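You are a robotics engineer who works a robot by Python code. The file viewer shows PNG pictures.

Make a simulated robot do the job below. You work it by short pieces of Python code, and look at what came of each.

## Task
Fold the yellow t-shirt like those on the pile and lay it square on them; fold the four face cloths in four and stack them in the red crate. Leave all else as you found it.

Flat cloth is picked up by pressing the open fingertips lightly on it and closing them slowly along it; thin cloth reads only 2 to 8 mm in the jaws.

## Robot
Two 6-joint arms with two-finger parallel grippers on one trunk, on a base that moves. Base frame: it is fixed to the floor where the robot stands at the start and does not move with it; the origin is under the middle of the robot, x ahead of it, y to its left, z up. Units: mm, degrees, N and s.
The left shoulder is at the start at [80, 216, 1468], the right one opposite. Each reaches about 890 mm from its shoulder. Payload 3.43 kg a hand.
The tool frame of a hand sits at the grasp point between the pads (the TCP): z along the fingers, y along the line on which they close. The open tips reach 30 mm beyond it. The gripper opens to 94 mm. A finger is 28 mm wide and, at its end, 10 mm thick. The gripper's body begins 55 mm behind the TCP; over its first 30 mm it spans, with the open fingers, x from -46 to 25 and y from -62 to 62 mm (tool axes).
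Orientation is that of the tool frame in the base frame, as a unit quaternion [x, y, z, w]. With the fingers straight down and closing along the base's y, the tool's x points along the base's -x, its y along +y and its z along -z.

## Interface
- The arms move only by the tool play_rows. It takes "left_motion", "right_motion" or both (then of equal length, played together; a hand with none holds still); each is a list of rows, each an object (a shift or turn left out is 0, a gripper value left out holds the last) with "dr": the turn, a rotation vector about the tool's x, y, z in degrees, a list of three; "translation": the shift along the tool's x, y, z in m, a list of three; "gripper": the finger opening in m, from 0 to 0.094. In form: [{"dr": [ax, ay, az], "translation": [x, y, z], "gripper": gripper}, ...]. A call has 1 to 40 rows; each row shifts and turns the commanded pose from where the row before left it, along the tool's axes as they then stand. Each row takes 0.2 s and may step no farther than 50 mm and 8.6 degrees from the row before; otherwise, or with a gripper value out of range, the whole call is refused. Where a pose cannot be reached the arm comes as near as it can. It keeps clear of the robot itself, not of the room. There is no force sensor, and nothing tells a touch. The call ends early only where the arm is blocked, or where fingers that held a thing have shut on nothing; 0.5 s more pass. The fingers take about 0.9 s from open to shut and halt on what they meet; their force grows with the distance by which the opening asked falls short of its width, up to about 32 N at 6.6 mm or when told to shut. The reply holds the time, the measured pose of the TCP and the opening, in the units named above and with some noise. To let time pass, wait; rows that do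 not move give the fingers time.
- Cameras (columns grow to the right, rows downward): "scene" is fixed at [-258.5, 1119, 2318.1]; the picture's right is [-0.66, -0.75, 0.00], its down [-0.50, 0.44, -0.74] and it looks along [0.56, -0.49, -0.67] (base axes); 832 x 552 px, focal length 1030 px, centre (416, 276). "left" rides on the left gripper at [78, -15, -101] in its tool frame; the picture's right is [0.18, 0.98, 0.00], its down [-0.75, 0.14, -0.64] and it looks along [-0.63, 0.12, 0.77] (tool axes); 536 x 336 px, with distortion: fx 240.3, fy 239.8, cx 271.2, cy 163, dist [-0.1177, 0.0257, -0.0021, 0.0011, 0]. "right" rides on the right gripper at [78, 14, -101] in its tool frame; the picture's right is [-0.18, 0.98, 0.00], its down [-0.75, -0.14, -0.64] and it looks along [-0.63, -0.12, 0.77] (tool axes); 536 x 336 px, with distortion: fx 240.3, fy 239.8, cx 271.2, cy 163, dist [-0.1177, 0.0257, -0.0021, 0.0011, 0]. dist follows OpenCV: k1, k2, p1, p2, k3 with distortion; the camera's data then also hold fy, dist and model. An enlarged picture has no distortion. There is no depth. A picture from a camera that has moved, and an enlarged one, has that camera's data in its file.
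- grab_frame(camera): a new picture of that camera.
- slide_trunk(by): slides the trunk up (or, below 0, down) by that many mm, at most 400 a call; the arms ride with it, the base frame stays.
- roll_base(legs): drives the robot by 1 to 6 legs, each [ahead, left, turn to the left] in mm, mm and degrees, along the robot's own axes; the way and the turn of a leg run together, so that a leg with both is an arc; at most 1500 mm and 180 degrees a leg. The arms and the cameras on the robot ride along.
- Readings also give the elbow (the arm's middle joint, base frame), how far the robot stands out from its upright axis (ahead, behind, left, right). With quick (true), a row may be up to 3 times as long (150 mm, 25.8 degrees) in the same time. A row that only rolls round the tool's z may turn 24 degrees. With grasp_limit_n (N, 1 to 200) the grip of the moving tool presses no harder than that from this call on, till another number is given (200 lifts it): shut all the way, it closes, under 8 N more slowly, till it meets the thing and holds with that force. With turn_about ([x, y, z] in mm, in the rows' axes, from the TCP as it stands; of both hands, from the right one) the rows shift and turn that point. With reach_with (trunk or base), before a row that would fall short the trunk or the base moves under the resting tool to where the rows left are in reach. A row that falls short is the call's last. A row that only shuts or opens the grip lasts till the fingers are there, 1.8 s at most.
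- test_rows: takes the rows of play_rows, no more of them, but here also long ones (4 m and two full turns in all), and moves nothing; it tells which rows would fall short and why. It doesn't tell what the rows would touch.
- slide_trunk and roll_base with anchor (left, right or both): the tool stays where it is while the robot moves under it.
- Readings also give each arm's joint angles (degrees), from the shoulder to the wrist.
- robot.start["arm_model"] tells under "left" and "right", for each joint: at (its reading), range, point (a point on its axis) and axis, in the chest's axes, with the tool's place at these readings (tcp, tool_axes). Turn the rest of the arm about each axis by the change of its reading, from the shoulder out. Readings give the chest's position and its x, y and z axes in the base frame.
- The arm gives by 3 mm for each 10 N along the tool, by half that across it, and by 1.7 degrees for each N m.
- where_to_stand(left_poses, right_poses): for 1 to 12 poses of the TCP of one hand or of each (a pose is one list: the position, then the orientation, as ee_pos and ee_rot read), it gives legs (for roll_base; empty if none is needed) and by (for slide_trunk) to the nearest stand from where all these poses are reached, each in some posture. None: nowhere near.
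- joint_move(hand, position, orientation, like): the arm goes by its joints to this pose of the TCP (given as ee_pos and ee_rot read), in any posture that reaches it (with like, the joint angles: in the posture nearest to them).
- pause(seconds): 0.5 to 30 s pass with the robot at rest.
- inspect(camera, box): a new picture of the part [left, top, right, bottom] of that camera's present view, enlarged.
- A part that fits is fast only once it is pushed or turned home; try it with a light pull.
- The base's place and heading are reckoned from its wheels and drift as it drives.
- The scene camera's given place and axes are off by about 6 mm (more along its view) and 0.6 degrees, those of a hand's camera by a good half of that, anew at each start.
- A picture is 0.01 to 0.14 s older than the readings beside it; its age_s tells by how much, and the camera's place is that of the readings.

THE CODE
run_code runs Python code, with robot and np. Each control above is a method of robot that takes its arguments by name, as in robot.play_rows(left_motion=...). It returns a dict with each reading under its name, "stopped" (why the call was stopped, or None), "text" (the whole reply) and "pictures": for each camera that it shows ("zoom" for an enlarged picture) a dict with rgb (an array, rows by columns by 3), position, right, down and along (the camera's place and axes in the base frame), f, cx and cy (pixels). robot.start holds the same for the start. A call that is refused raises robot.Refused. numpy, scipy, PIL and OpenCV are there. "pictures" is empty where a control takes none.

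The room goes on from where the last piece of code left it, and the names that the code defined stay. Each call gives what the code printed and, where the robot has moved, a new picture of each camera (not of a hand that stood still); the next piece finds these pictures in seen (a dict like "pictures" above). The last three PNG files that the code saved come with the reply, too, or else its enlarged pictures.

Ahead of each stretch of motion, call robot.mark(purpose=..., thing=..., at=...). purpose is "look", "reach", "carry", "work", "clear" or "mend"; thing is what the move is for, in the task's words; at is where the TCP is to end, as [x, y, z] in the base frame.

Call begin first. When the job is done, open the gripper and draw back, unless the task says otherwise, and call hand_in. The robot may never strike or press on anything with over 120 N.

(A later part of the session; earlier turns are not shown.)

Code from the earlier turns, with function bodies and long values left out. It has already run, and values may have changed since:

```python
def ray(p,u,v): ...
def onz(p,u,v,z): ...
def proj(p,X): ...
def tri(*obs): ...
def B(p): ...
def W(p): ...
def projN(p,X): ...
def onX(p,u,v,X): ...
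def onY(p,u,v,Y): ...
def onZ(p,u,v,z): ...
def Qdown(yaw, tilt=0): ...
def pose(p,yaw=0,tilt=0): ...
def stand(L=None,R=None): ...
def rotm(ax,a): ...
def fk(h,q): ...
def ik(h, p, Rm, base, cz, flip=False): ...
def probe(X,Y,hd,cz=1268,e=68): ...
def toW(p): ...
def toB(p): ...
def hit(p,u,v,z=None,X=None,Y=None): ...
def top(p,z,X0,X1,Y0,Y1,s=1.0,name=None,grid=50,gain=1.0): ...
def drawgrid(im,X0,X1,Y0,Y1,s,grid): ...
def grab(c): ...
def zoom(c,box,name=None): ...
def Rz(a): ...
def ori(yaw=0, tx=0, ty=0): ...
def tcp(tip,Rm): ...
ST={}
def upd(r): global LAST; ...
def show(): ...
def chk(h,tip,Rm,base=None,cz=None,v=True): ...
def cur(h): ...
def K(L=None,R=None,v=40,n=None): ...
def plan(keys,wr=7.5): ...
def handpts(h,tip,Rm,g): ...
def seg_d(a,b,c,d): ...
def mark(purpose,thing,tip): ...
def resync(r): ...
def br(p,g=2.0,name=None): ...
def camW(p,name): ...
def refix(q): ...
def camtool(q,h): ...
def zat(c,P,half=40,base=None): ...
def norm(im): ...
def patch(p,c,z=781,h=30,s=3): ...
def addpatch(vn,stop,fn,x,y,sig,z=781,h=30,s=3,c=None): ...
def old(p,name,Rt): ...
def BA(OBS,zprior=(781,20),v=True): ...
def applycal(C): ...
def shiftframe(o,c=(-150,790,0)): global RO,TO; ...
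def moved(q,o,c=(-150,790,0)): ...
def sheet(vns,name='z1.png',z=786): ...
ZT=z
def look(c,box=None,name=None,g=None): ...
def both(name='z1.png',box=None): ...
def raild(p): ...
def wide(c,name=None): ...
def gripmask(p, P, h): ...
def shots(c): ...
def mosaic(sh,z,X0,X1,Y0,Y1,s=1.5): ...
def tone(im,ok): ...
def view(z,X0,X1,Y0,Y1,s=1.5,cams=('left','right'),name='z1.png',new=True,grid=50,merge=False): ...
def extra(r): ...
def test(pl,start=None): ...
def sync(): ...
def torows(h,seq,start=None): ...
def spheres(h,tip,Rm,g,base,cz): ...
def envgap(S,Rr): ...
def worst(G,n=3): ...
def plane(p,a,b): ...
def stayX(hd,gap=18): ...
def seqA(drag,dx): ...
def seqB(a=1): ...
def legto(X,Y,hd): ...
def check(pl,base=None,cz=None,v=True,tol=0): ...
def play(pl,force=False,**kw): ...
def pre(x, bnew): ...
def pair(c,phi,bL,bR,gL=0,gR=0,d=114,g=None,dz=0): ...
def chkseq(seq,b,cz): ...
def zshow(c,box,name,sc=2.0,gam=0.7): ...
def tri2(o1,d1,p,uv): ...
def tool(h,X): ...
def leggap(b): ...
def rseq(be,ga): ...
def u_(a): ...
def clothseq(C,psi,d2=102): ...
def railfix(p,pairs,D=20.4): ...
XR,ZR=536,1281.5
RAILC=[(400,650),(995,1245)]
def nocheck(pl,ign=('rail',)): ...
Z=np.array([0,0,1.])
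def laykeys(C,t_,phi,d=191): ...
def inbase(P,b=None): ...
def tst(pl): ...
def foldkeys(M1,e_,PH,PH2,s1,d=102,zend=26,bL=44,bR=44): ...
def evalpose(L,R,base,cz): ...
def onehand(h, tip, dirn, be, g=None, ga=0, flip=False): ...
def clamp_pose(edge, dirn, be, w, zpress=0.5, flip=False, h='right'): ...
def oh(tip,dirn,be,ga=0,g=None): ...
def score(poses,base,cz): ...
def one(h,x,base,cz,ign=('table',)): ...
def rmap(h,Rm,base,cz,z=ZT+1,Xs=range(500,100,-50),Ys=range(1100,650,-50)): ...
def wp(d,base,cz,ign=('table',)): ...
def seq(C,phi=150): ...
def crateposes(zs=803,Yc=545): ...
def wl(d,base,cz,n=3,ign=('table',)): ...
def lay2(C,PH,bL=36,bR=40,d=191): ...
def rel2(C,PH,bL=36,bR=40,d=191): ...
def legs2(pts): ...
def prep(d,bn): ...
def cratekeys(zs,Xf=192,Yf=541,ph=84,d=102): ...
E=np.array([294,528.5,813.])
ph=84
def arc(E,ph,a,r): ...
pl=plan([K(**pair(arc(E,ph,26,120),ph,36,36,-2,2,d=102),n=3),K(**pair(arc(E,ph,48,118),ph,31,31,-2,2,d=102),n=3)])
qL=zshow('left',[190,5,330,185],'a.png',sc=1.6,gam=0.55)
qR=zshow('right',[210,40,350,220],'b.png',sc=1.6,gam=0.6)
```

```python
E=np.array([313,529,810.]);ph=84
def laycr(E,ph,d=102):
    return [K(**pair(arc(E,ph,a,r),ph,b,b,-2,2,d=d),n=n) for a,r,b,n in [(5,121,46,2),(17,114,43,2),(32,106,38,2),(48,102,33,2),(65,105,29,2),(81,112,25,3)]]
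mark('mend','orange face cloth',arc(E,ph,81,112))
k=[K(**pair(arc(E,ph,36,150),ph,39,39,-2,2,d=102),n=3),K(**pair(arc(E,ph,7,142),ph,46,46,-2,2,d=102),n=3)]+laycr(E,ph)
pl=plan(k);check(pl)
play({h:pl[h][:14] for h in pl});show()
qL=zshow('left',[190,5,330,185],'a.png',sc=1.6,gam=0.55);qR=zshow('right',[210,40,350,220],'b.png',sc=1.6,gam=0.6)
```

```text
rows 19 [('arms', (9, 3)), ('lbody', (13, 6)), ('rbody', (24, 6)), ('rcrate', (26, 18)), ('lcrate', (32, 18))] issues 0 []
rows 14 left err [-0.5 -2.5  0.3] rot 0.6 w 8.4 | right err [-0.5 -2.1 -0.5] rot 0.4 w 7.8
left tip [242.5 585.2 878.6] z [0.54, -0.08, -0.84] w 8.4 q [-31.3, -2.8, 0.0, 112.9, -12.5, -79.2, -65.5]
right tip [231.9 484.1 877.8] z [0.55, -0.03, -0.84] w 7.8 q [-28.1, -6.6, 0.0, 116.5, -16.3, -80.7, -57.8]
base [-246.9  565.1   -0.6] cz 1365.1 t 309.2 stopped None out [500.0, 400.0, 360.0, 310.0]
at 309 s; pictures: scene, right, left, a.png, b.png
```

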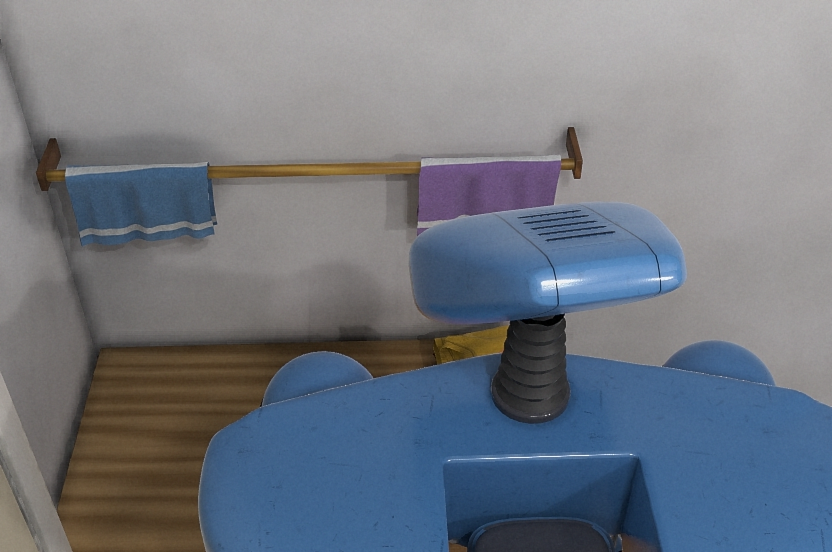

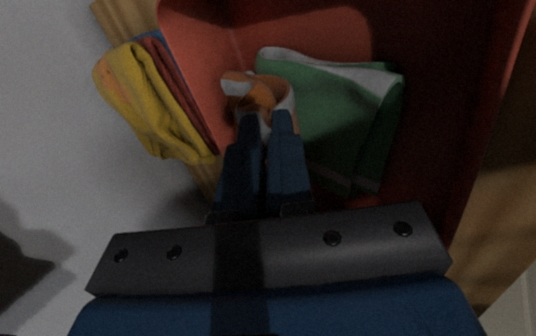

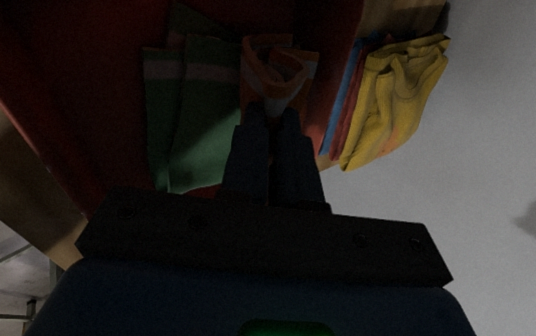

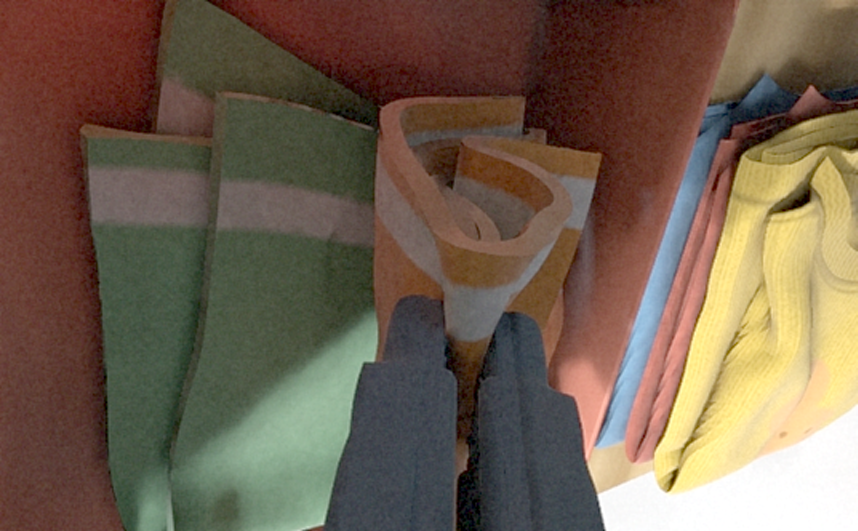

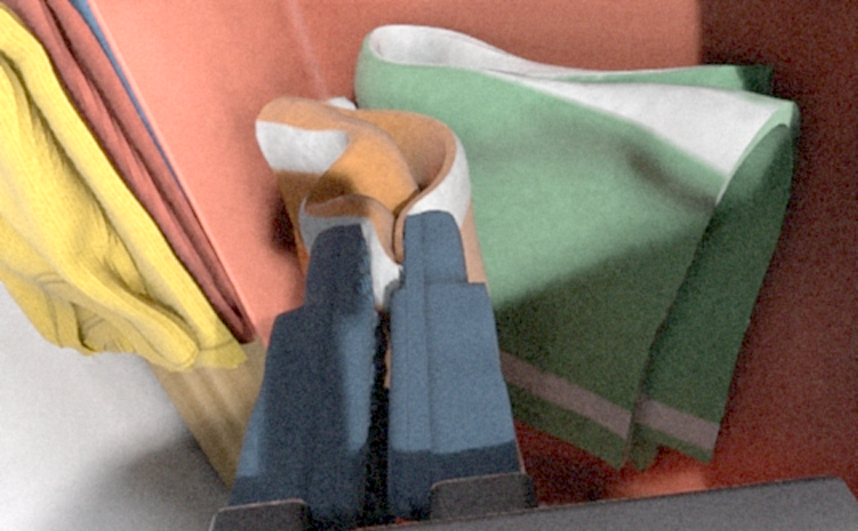

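```python
play({h:pl[h][14:] for h in pl});show()
qL=zshow('left',[200,5,400,185],'a.png',sc=1.6,gam=0.55);qR=zshow('right',[140,20,340,200],'b.png',sc=1.6,gam=0.6)
```

```text
rows 5 left err [-1.1 -2.6  0. ] rot 0.4 w 8.4 | right err [-1.3 -1.8  0. ] rot 0.4 w 7.8
left tip [207.4 588.7 827.6] z [0.42, -0.08, -0.9] w 8.4 q [-31.8, -4.8, 0.0, 108.5, -9.4, -80.1, -64.0]
right tip [196.5 488.1 827.6] z [0.43, -0.01, -0.9] w 7.8 q [-28.6, -8.5, 0.0, 112.1, -12.2, -81.3, -56.2]
base [-247.1  565.    -0.6] cz 1365.1 t 310.8 stopped None out [470.0, 400.0, 360.0, 310.0]
at 311 s; pictures: scene, right, left, a.png, b.png
```

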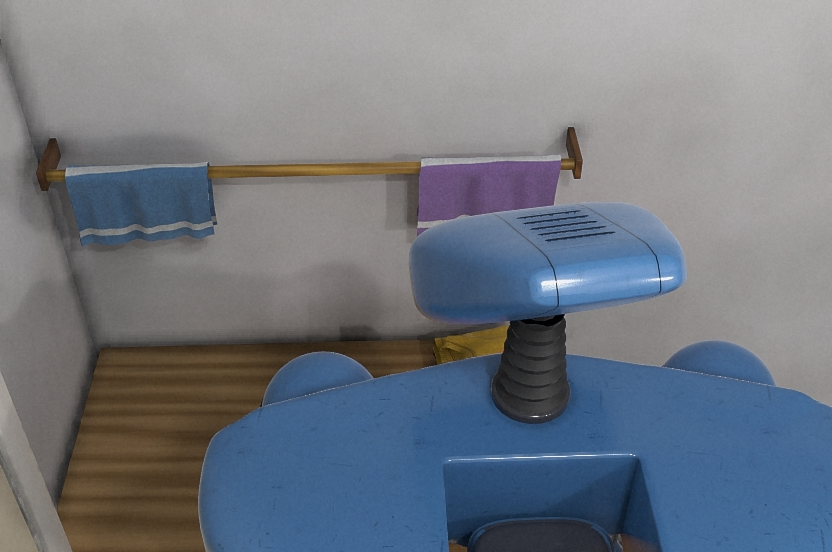

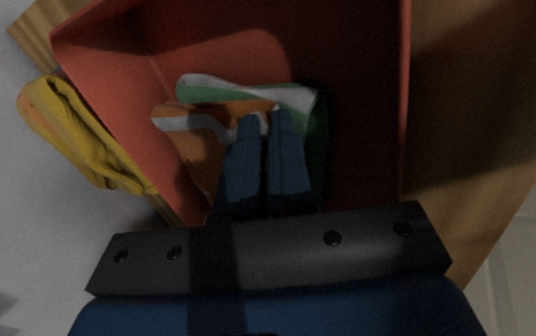

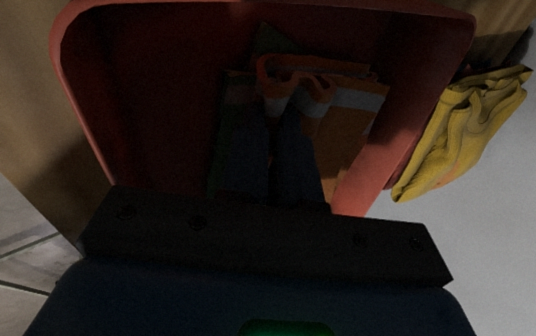

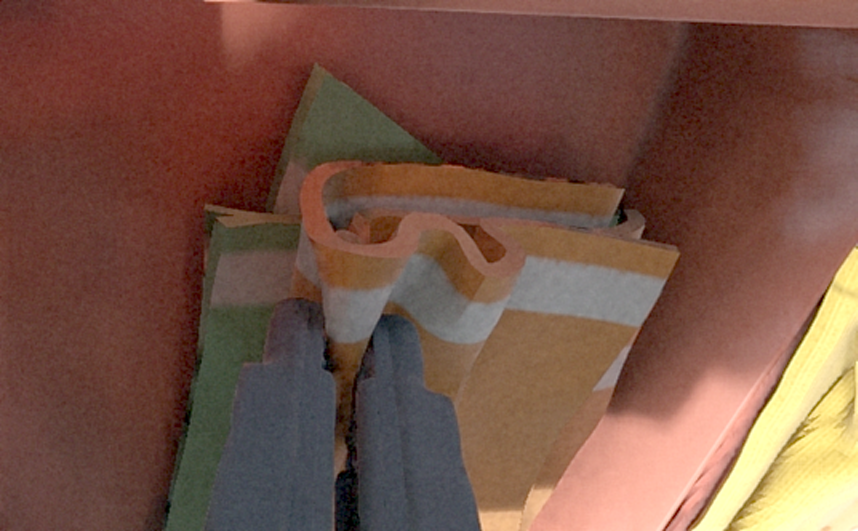

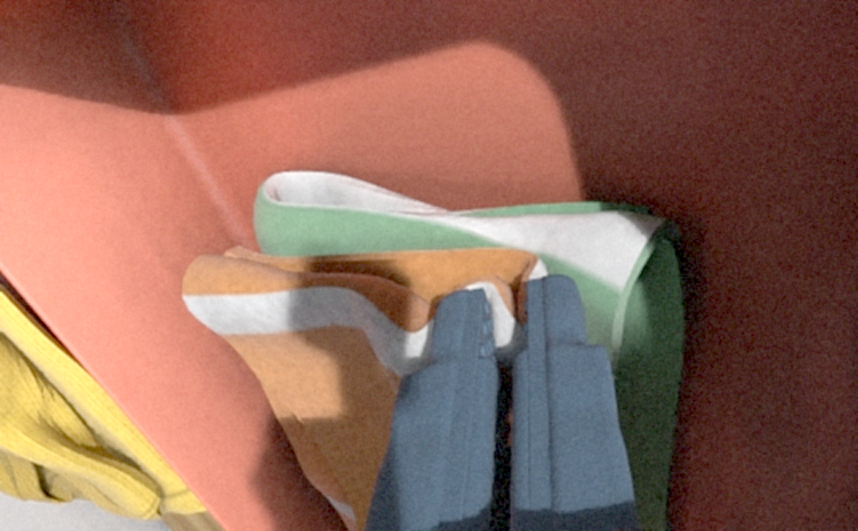

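```python
F=arc(E,ph,81,112);tt=u_(ph-90)
mark('clear','orange face cloth',[300,540,1010])
pl=plan([K(**pair(F-4*tt+2*Z,ph,24,24,-2,2,d=102,g=32),n=2),K(**pair(F-4*tt+2*Z,ph,24,24,-2,2,d=102,g=32),n=2),K(**pair(F-24*tt+36*Z,ph,26,26,-2,2,d=102,g=34),n=3),K(**pair(F-10*tt+95*Z,ph+2,28,28,-2,2,d=125,g=44),n=3),K(**pair([245,535,975],90,28,28,0,0,d=170,g=50),n=3)])
check(pl);play(pl);show()
view(822,110,360,400,680,s=2.4,cams=('left','right'),name='a.png',grid=50)
qL=zshow('left',[60,0,330,200],'b.png',sc=1.6,gam=0.55);qR=zshow('right',[200,0,470,200],'c.png',sc=1.6,gam=0.6)
```

```text
rows 13 [('rcrate', (1, 5)), ('arms', (10, 5)), ('lcrate', (12, 5)), ('lbody', (13, 11)), ('rbody', (22, 12))] issues 0 []
rows 13 left err [-0.3 -2.7  0.4] rot 0.1 w 50.4 | right err [-0.3 -2.7 -0.1] rot 0.3 w 50.4
left tip [244.7 617.3 975.4] z [0.47, 0.0, -0.88] w 50.4 q [-28.0, 5.8, 0.0, 124.0, -13.4, -104.5, -67.8]
right tip [244.7 447.3 974.9] z [0.47, 0.0, -0.88] w 50.4 q [-18.5, 2.6, 0.0, 127.8, -8.4, -103.5, -75.8]
base [-247.   565.1   -0.6] cz 1365.1 t 314.4 stopped None out [520.0, 400.0, 360.0, 310.0]
at 314 s; pictures: scene, right, left, a.png, b.png, c.png
```

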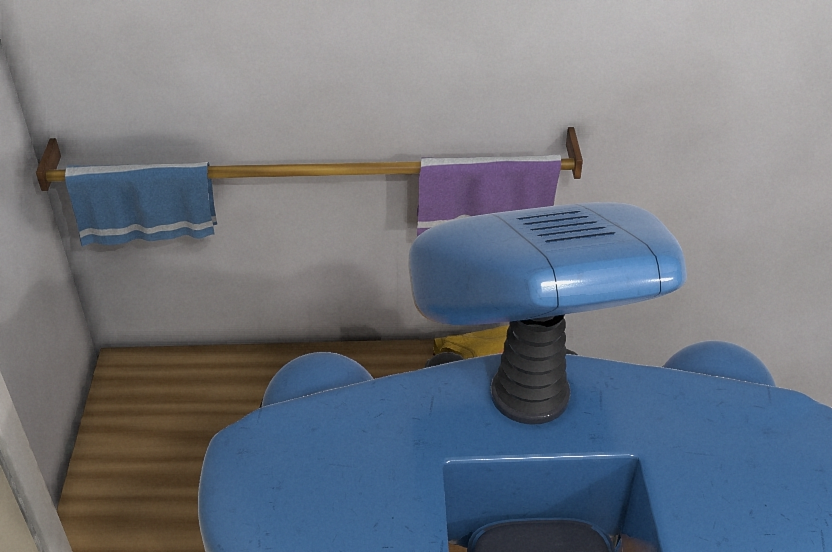

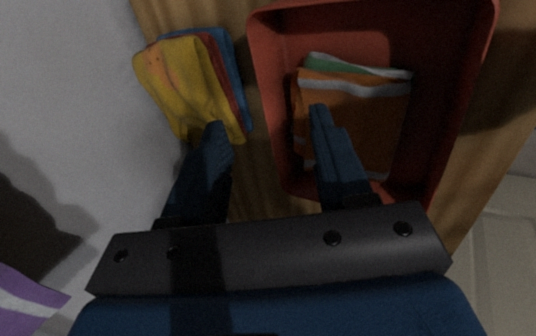

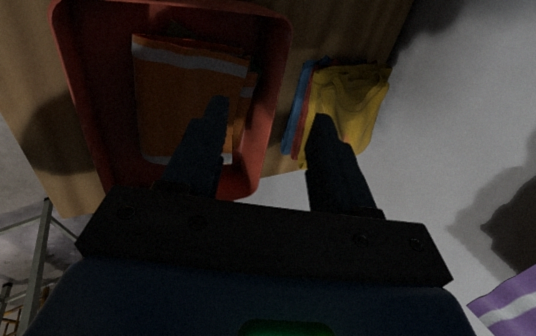

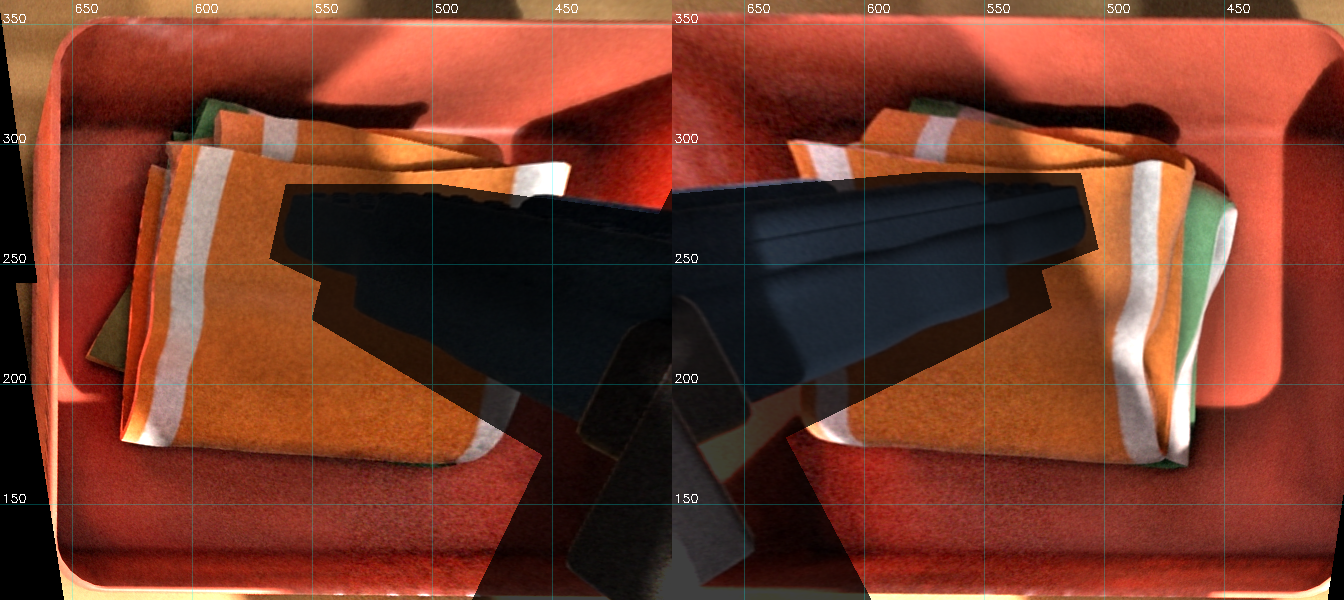

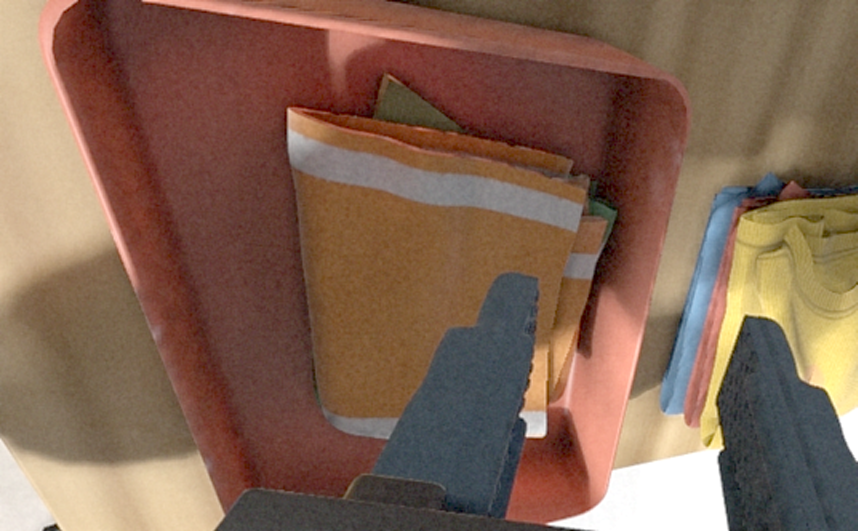

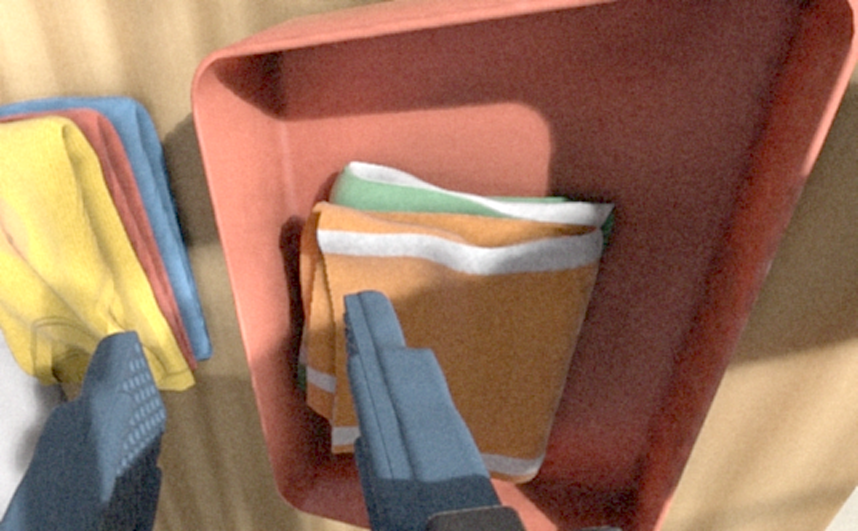

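```python
for a,b in [((588,177),(331,452)),((545,437),(318,232)),((289,108),(533,480)),((606,217),(308,405))]:
    print(tri((qL,*a),(qR,*b)))
Yc=524
mark('reach','purple face cloth',[XR,Yc,ZR])
r=robot.slide_trunk(by=1503-ST['cz']);resync(r)
pl=plan([K(**pair([345,530,1240],90,42,42,d=180,g=50)),K(**pair([440,526,1340],90,34,34,d=188,g=50)),K(**pair([505,Yc,1345],90,22,22,d=190,g=50),n=3)])
check(pl)
play(pl);show()
qL=zshow('left',[130,10,410,190],'a.png',sc=1.6,gam=0.6);qR=zshow('right',[130,10,410,190],'b.png',sc=1.6,gam=0.6)
view(ZR+10,460,620,330,720,s=1.8,cams=('left','right'),name='c.png',grid=50)
```

```text
(array([293.6, 615. , 837.8]), [0.9, 0.9])
(array([280.8, 466.5, 847.5]), [0.1, 0.1])
(array([177.5, 628.1, 815.3]), [0.3, 0.3])
(array([313. , 591.1, 823.7]), [0.4, 0.4])
rows 11 [('rlim', (-1, 6)), ('llim', (3, 6)), ('rbody', (47, 0)), ('lbody', (58, 0)), ('lstay', (60, 0))] issues 3 [(6, 'rlim', -1), (7, 'rlim', -1), (8, 'rlim', 0)]
issues 3 [(6, 'rlim', -1), (7, 'rlim', -1), (8, 'rlim', 0)] [(7, 'rlim', -1), (8, 'rlim', 0)]
Traceback (most recent call last):
  File "code134", line 8, in <module>
    play(pl);show()
    ~~~~^^^^
  File "code38", line 26, in play
    if not force: raise RuntimeError('plan has issues')
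                  ^^^^^^^^^^^^^^^^^^^^^^^^^^^^^^^^^^^^^
RuntimeError: plan has issues
at 317 s; pictures: scene, right, left
```

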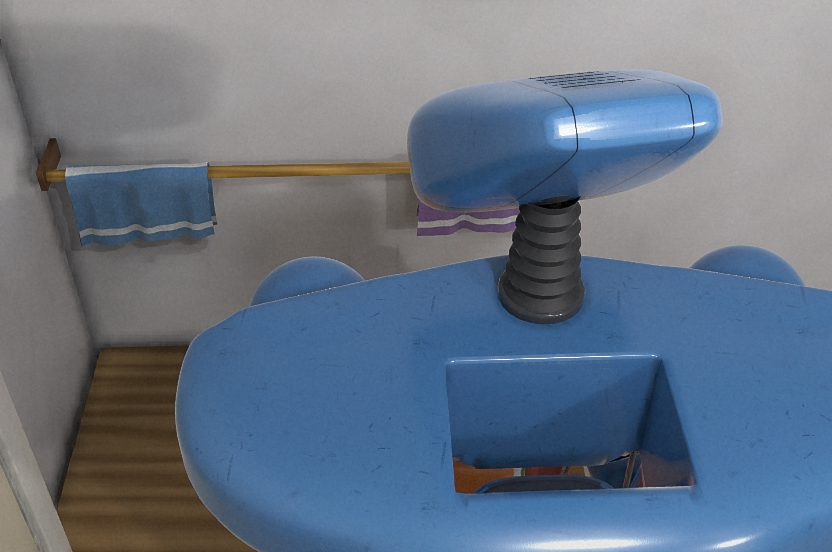

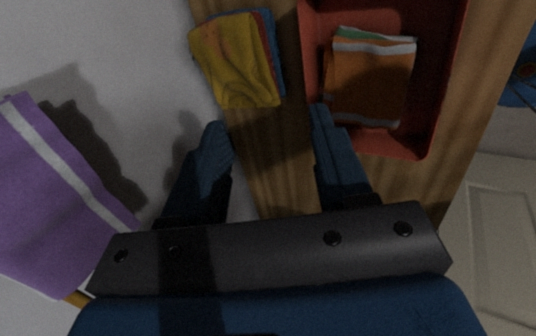

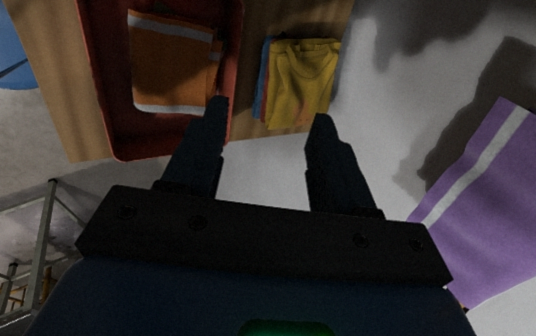

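```python
pl=plan([K(**pair([355,530,1235],90,45,45,d=180,g=50)),K(**pair([450,526,1335],90,37,37,d=188,g=50)),K(**pair([505,Yc,1345],90,24,24,d=190,g=50),n=3)])
check(pl)
play(pl);show()
qL=zshow('left',[130,10,410,190],'a.png',sc=1.6,gam=0.6);qR=zshow('right',[130,10,410,190],'b.png',sc=1.6,gam=0.6)
view(ZR+10,460,620,330,720,s=1.8,cams=('left','right'),name='c.png',grid=50)
```

```text
rows 11 [('rlim', (9, 9)), ('llim', (13, 9)), ('rbody', (46, 0)), ('lbody', (57, 0)), ('lstay', (60, 0))] issues 0 []
rows 11 left err [-0.2 -0.3  1.2] rot 0.1 w 50.4 | right err [0.  0.8 1. ] rot 0.2 w 50.4
left tip [ 504.8  618.7 1346.2] z [0.41, -0.0, -0.91] w 50.4 q [-15.1, 62.9, 0.0, 70.4, -6.7, -109.9, -77.9]
right tip [ 504.9  429.8 1346. ] z [0.4, 0.0, -0.91] w 50.4 q [-8.6, 61.2, 0.0, 74.2, -3.5, -111.7, -84.0]
base [-246.9  565.1   -0.6] cz 1502.6 t 319.3 stopped None out [790.0, 400.0, 360.0, 310.0]
at 319 s; pictures: scene, right, left, a.png, b.png, c.png
```

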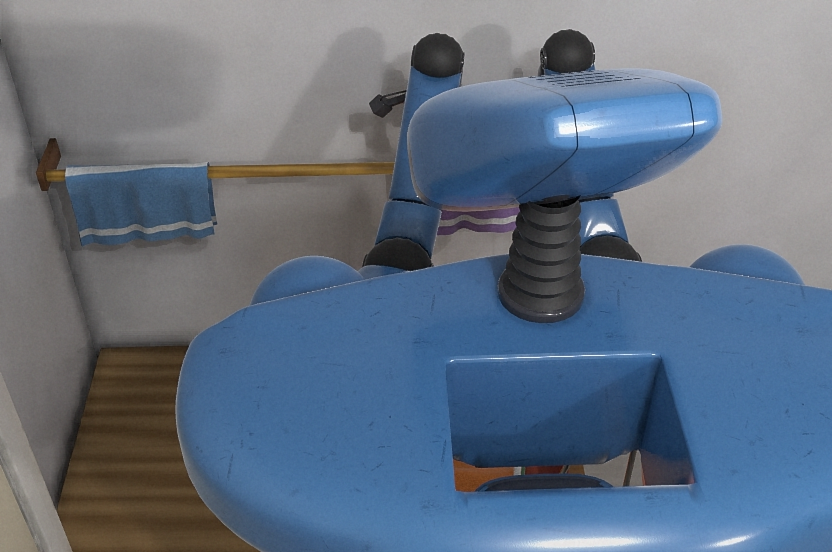

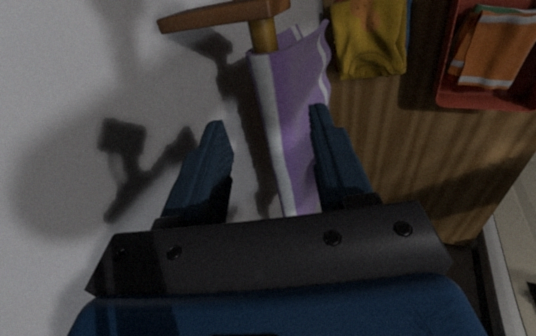

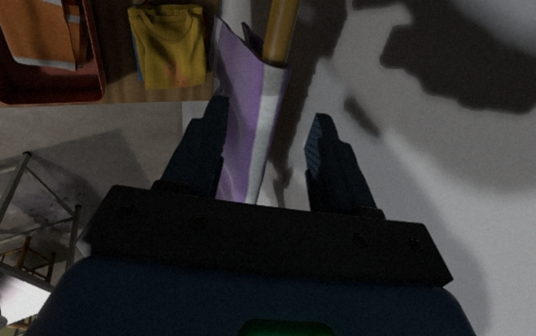

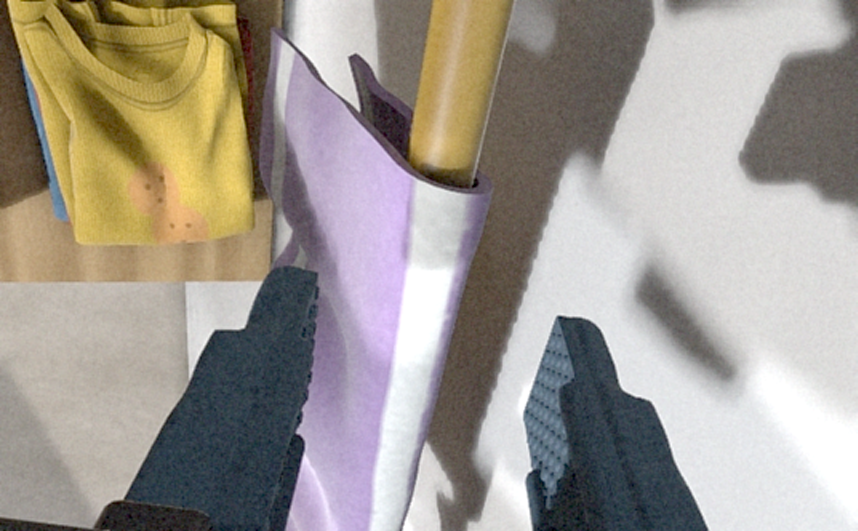

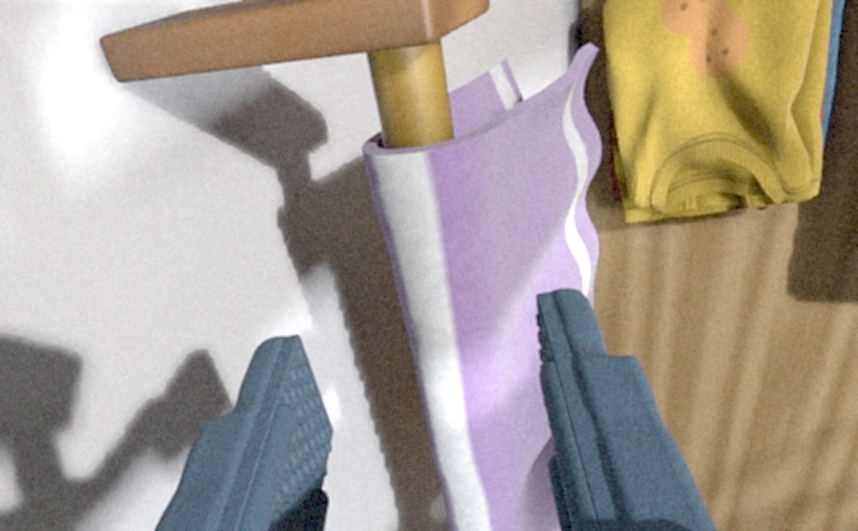

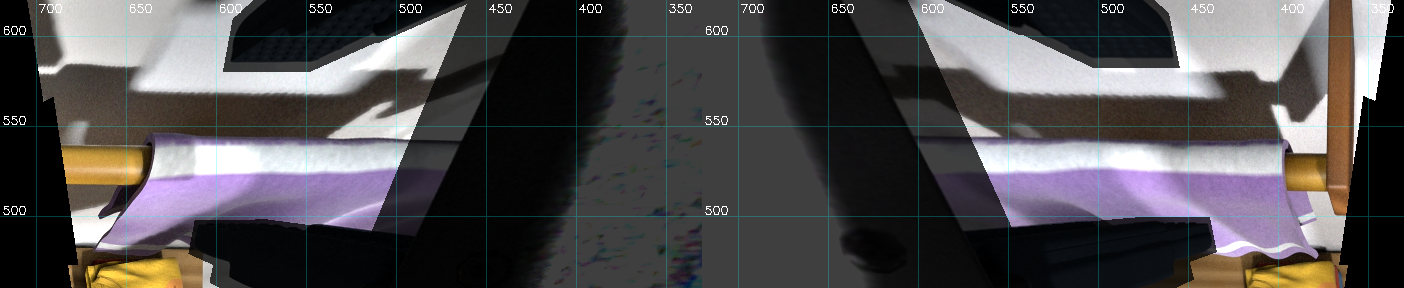

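```python
print(railfix(qL,[((432,5),(514,5)),((411,150),(479,155))]))
print(railfix(qR,[((371,60),(442,50)),((383,140),(453,135))]))
for q,uvs in ((qL,[(413,180),(445,192),(474,196),(400,300),(447,300),(378,450),(412,450)]),(qR,[(429,151),(400,153),(374,155),(448,300),(408,300),(470,450),(440,450)])):
    print([np.round(hit(q,*uv,z=ZR+12.5),1).tolist() for uv in uvs])
print(XR,ZR)
```

```text
[(np.float64(533.1), np.float64(1282.9), 'at z1281.6', [533.8, 678.2, 1281.6]), (np.float64(537.4), np.float64(1274.7), 'at z1281.6', [533.8, 642.1, 1281.6])]
[(np.float64(537.0), np.float64(1265.8), 'at z1281.6', [528.8, 376.6, 1281.6]), (np.float64(533.5), np.float64(1274.7), 'at z1281.6', [529.9, 396.9, 1281.6])]
[[519.2, 638.1, 1294.0], [529.6, 635.2, 1294.0], [539.2, 634.4, 1294.0], [521.5, 601.6, 1294.0], [537.9, 601.1, 1294.0], [523.0, 539.9, 1294.0], [537.2, 537.5, 1294.0]]
[[520.9, 397.1, 1294.0], [529.6, 397.1, 1294.0], [537.8, 397.2, 1294.0], [523.4, 440.8, 1294.0], [537.5, 441.3, 1294.0], [525.9, 502.0, 1294.0], [538.5, 504.1, 1294.0]]
536 1281.5
at 319 s; pictures: none, as the robot has not moved
```

```python
print([np.round(hit(qL,275,30,Y=y)).tolist() for y in (632,640,648)],[np.round(hit(qL,352,57,Y=y)).tolist() for y in (632,640,648)])
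print([np.round(hit(qR,590,44,Y=y)).tolist() for y in (388,396,404)])
Yc=516.5;xr=531.8;phr=89;dd=178
pl=plan([K(**pair([xr-7,Yc,ZR+34],phr,15,15,d=dd,g=44),n=3),K(**pair([xr,Yc,ZR+1],phr,10,10,d=dd,g=44),n=4)])
nocheck(pl,('rail','cloths'));play(pl,force=True);show()
both('a.png',[170,30,370,170])
```

```text
[[536.0, 632.0, 1068.0], [524.0, 640.0, 1118.0], [512.0, 648.0, 1167.0]] [[564.0, 632.0, 1110.0], [548.0, 640.0, 1154.0], [532.0, 648.0, 1198.0]]
[[493.0, 388.0, 1232.0], [504.0, 396.0, 1185.0], [516.0, 404.0, 1138.0]]
issues 1 [(6, 'lcloths', 0)] [(6, 'lcloths', 0)]
rows 7 left err [-0.2 -0.4  0.8] rot 0.4 w 44.4 | right err [-0.6  0.7  1.1] rot 0.2 w 44.4
left tip [ 533.3  605.3 1283.3] z [0.18, 0.0, -0.98] w 44.4 q [-14.3, 78.7, 0.0, 26.4, -2.7, -95.2, -76.4]
right tip [ 529.8  428.1 1283.6] z [0.18, -0.01, -0.98] w 44.4 q [-7.6, 71.6, 0.0, 41.7, -1.6, -103.2, -82.5]
base [-246.5  565.2   -0.6] cz 1502.6 t 321.2 stopped None out [810.0, 400.0, 360.0, 310.0]
at 321 s; pictures: scene, right, left, a.png
```

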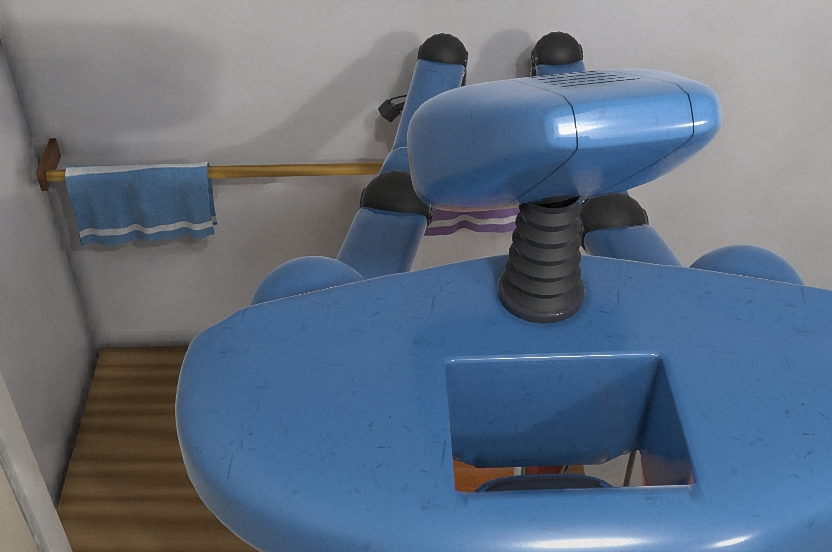

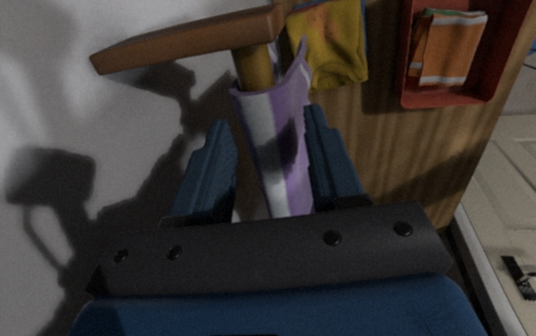

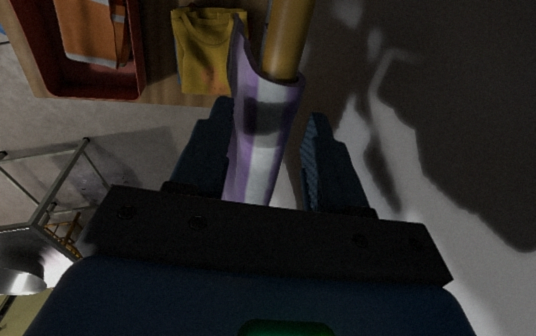

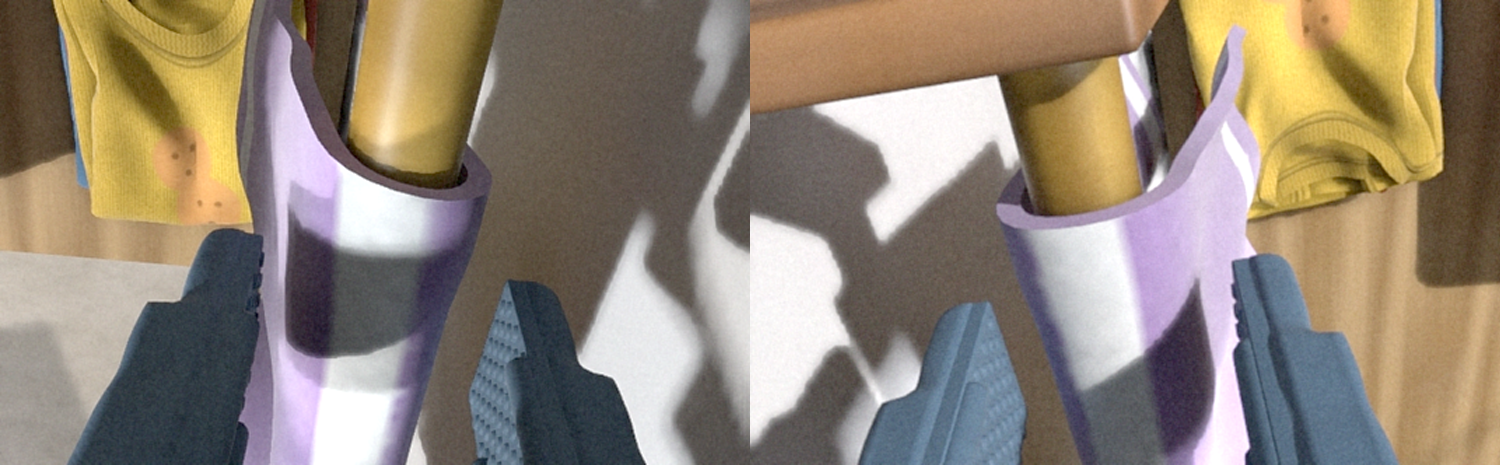

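```python
pl=plan([K(**pair([xr,Yc,ZR+1],phr,10,10,d=dd,g=0),n=1),K(**pair([xr,Yc,ZR+1],phr,10,10,d=dd,g=0),n=2)])
play(pl,force=True,grasp_limit_n=10);show()
mark('carry','purple face cloth',[270,900,800])
pl=plan([K(**pair([xr-2,Yc,ZR+16],phr,11,11,d=dd,g=0),n=8),K(**pair([xr-2,Yc,ZR+16],phr,11,11,d=dd,g=0),n=2),K(**pair([xr-5,Yc,ZR+35],phr,15,15,d=dd,g=0),n=4)])
play(pl,force=True);show()
both('a.png',[170,10,370,170])
```

```text
issues 12 [(0, 'lrail', -6), (0, 'lcloths', -4), (0, 'rrail', -6), (0, 'rcloths', -4), (1, 'lrail', -6)] [(2, 'rrail', -6), (2, 'rcloths', -4)]
rows 3 left err [-0.4 -0.4  1.2] rot 0.3 w 23.7 | right err [-0.4  0.7  1.8] rot 0.4 w 24.0
left tip [ 532.9  605.2 1283.6] z [0.17, 0.0, -0.99] w 23.7 q [-14.3, 79.7, 0.0, 24.4, -2.6, -94.5, -76.4]
right tip [ 530.1  428.1 1284.3] z [0.18, -0.01, -0.98] w 24.0 q [-7.6, 71.5, 0.0, 41.9, -1.6, -103.2, -82.5]
base [-246.7  565.2   -0.6] cz 1502.7 t 323.5 stopped None out [810.0, 400.0, 360.0, 310.0]
issues 4 [(0, 'lrail', -3), (0, 'lcloths', -1), (0, 'rrail', -2), (0, 'rcloths', -1)] [(0, 'rrail', -2), (0, 'rcloths', -1)]
rows 14 left err [-0.1  0.   1.3] rot 0.3 w 12.6 | right err [-0.3  1.2  0.7] rot 0.3 w 5.7
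left tip [ 528.2  605.5 1317.8] z [0.26, -0.0, -0.97] w 12.6 q [-14.8, 72.8, 0.0, 44.7, -3.8, -103.1, -76.7]
right tip [ 524.9  428.6 1317.2] z [0.26, -0.01, -0.97] w 5.7 q [-8.0, 68.6, 0.0, 53.9, -2.5, -107.8, -82.7]
base [-246.7  565.2   -0.6] cz 1502.6 t 326.9 stopped None out [800.0, 400.0, 360.0, 310.0]
at 328 s; pictures: scene, right, left, a.png
```

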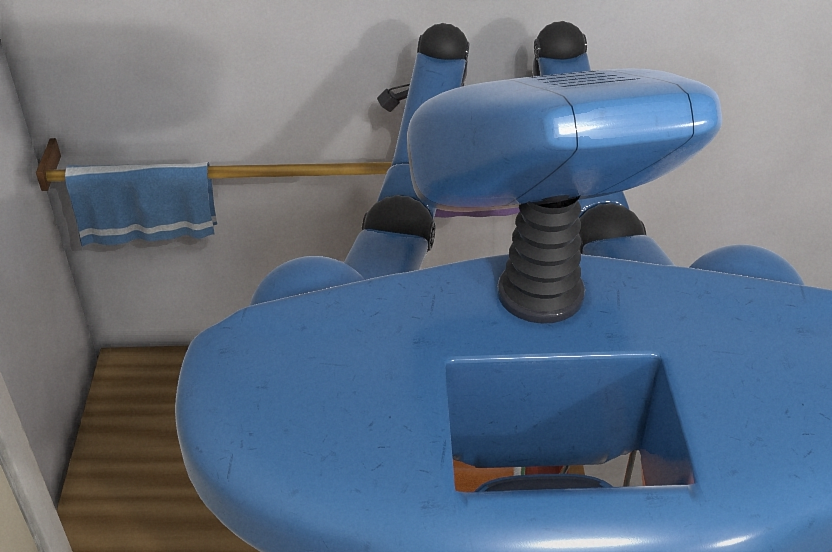

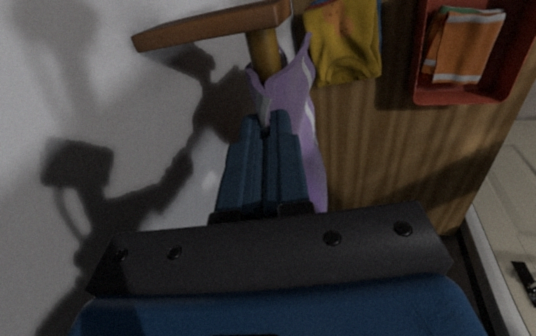

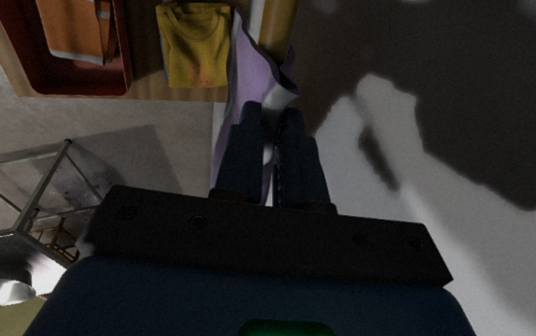

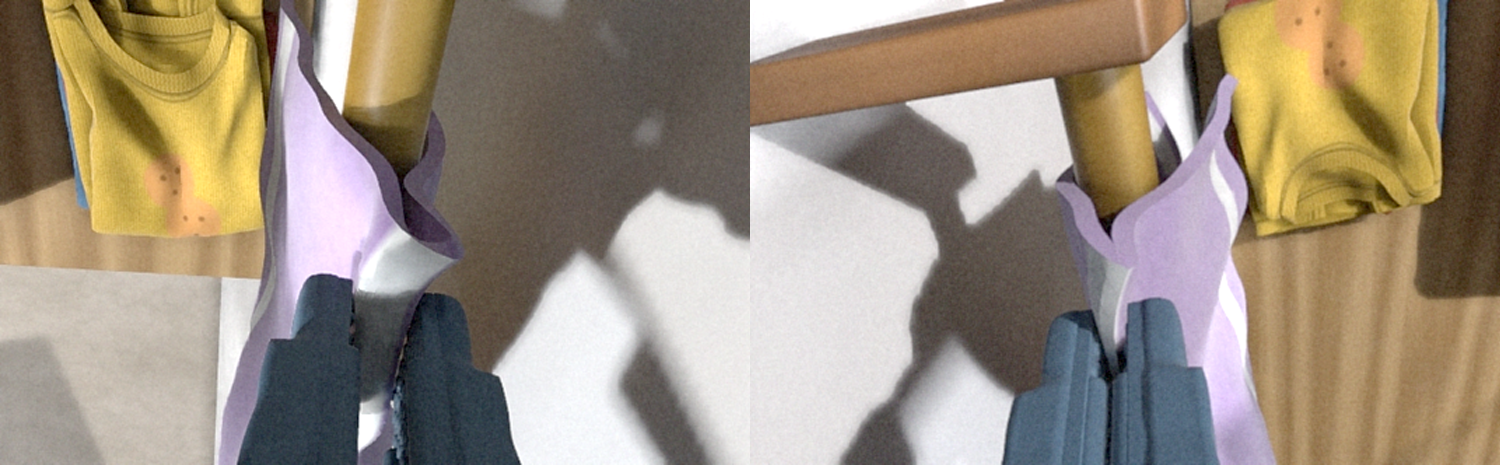

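```python
RAILC[:]=[(995,1245)]
def kp(k,g=9): return dict(L=(k['left'][0],k['left'][1],k['left'][2] or g),R=(k['right'][0],k['right'][1],k['right'][2] or g))
def allposes(C,PH,d=180):
    C=np.array([C[0],C[1],ZT]);S={}
    for i,k in enumerate(lay2(C,PH,34,38,d=d)+rel2(C,PH,34,38,d=d)): S['l%d'%i]=kp(k)
    S['pin']=pair(C+3*Z,PH-90,0,0,-2,2,d=102,g=48)
    S['up']=pair(C+85*Z,PH-85,13,13,-2,2,d=102,g=9)
    return S
def wmin(S,b,cz):
    m=(1e9,)
    for n,d in S.items():
        G=evalpose(d['L'],d['R'],b,cz)
        for k,v in G.items():
            if k[1:]=='table': continue
            if k=='arms': v+=20
            if v<m[0]: m=(v,n,k)
    return m
CR={'c%d'%i:kp(k) for i,k in enumerate(laycr(np.array([310,535,838.]),84))}
res=[]
for b in [(-245,670,0),(-245,700,0),(-235,720,0),(-260,700,0),(-260,740,0),(-280,740,0),(-250,700,-8),(-260,740,-8),(-255,680,8)]:
    if leggap(b)<20: continue
    for cz in (1370,1420):
        mc=wmin(CR,b,cz)
        for Cc in [(x,y) for x in (270,300,330) for y in (820,850,880)]:
            for ph_ in (135,145,155):
                m=wmin(allposes(Cc,ph_),b,cz)
                res.append((round(min(m[0],mc[0])),b,cz,Cc,ph_,(round(m[0]),)+m[1:],(round(mc[0]),)+mc[1:]))
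res.sort(key=lambda x:-x[0])
for r in res[:14]: print(r)
```

```text
(8, (-245, 670, 0), 1370, (270, 880), 135, (8, 'l3', 'rcrate'), (19, 'c5', 'lbody'))
(8, (-245, 670, 0), 1370, (300, 880), 135, (8, 'l3', 'rcrate'), (19, 'c5', 'lbody'))
(8, (-245, 670, 0), 1420, (270, 880), 135, (8, 'l3', 'rcrate'), (15, 'c5', 'lbody'))
(8, (-245, 700, 0), 1370, (270, 880), 135, (8, 'l3', 'rcrate'), (18, 'c0', 'lstay'))
(8, (-245, 700, 0), 1370, (300, 880), 135, (8, 'l3', 'rcrate'), (18, 'c0', 'lstay'))
(8, (-245, 700, 0), 1370, (330, 880), 135, (8, 'l3', 'rcrate'), (18, 'c0', 'lstay'))
(8, (-245, 700, 0), 1420, (270, 880), 135, (8, 'l3', 'rcrate'), (22, 'c0', 'lstay'))
(8, (-235, 720, 0), 1370, (270, 880), 135, (8, 'l3', 'rcrate'), (11, 'c1', 'lstay'))
(8, (-235, 720, 0), 1370, (300, 880), 135, (8, 'l3', 'rcrate'), (11, 'c1', 'lstay'))
(8, (-235, 720, 0), 1370, (330, 880), 135, (8, 'l3', 'rcrate'), (11, 'c1', 'lstay'))
(8, (-235, 720, 0), 1420, (270, 880), 135, (8, 'l3', 'rcrate'), (15, 'c0', 'lstay'))
(8, (-235, 720, 0), 1420, (300, 880), 135, (8, 'l3', 'rcrate'), (15, 'c0', 'lstay'))
(8, (-260, 700, 0), 1370, (270, 880), 135, (8, 'l3', 'rcrate'), (19, 'c1', 'lstay'))
(8, (-260, 700, 0), 1370, (300, 880), 135, (8, 'l3', 'rcrate'), (19, 'c1', 'lstay'))
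at 328 s; pictures: none, as the robot has not moved
```

```python
res=[]
for b in [(-245,680,0),(-245,700,0),(-240,690,0),(-252,700,0)]:
    for cz in (1350,1380):
        mc=wmin(CR,b,cz)
        for Cc in [(x,y) for x in (280,300,320) for y in (895,910)]:
            for ph_ in (130,138,146):
                m=wmin(allposes(Cc,ph_),b,cz)
                res.append((round(min(m[0],mc[0]+5)),b,cz,Cc,ph_,(round(m[0]),)+m[1:],(round(mc[0]),)+mc[1:]))
res.sort(key=lambda x:-x[0])
for r in res[:12]: print(r)
```

```text
(27, (-245, 680, 0), 1350, (280, 910), 146, (27, 'l6', 'rcrate'), (22, 'c0', 'lstay'))
(27, (-245, 680, 0), 1350, (300, 910), 146, (27, 'l6', 'rcrate'), (22, 'c0', 'lstay'))
(27, (-245, 680, 0), 1380, (280, 910), 146, (27, 'l6', 'rcrate'), (22, 'c5', 'lbody'))
(27, (-240, 690, 0), 1380, (280, 910), 146, (27, 'l6', 'rcrate'), (22, 'c0', 'lstay'))
(24, (-245, 700, 0), 1380, (280, 910), 146, (27, 'l6', 'rcrate'), (19, 'c0', 'lstay'))
(24, (-245, 700, 0), 1380, (300, 910), 146, (24, 'pin', 'rext'), (19, 'c0', 'lstay'))
(24, (-240, 690, 0), 1350, (280, 910), 146, (27, 'l6', 'rcrate'), (19, 'c0', 'lstay'))
(24, (-240, 690, 0), 1350, (300, 910), 146, (27, 'l6', 'rcrate'), (19, 'c0', 'lstay'))
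(24, (-240, 690, 0), 1350, (320, 910), 146, (24, 'pin', 'rext'), (19, 'c0', 'lstay'))
(24, (-252, 700, 0), 1380, (280, 910), 146, (27, 'l6', 'rcrate'), (19, 'c1', 'lstay'))
(23, (-245, 700, 0), 1380, (300, 910), 138, (23, 'pin', 'arms'), (19, 'c0', 'lstay'))
(22, (-245, 700, 0), 1380, (280, 910), 138, (22, 'pin', 'arms'), (19, 'c0', 'lstay'))
at 328 s; pictures: none, as the robot has not moved
```

```python
bn=(-245,680,0);C=np.array([290,910,ZT]);PH=146;t_=u_(PH-90)
mark('carry','purple face cloth',C-62*t_+17*Z)
tgt=pair(C+98*t_+(160+133)*Z,PH,40,42,d=dd)
pl=plan([K(**pair([490,Yc,1372],phr,33,33,d=dd,g=0),n=3),K(**pair([425,Yc+10,1372],90,48,48,d=dd),n=3),K(**pair([378,690,1240],112,52,52,d=dd)),K(**prep(tgt,bn))],wr=7.5)
check(pl)
play(pl,grasp_limit_n=200)
r=robot.roll_base(legs=[legto(*bn)]);resync(r)
r=robot.slide_trunk(by=1370-ST['cz']);resync(r);show()
qL=zshow('left',[130,0,410,190],'a.png',sc=1.6,gam=0.6);qR=zshow('right',[130,0,410,190],'b.png',sc=1.6,gam=0.6)
```

```text
rows 19 [('rlim', (9, 1)), ('llim', (18, 3)), ('lbody', (34, 16)), ('lrail', (55, 0)), ('rrail', (55, 0))] issues 0 []
rows 19 left err [0.2 0.2 0.7] rot 0.1 w 5.1 | right err [-0.2  0.6  0.4] rot 0.3 w 4.5
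left tip [ 270.3 1043.3  943. ] z [0.36, 0.54, -0.76] w 5.1 q [3.3, 2.6, 0.0, 114.7, -30.9, -90.3, -44.9]
right tip [418.  944.2 942.2] z [0.37, 0.56, -0.74] w 4.5 q [-35.0, 46.2, 0.0, 45.1, 17.6, -52.5, -117.1]
base [-246.   681.6    0. ] cz 1370.6 t 338.4 stopped None out [690.0, 410.0, 380.0, 380.0]
at 340 s; pictures: scene, right, left, a.png, b.png
```

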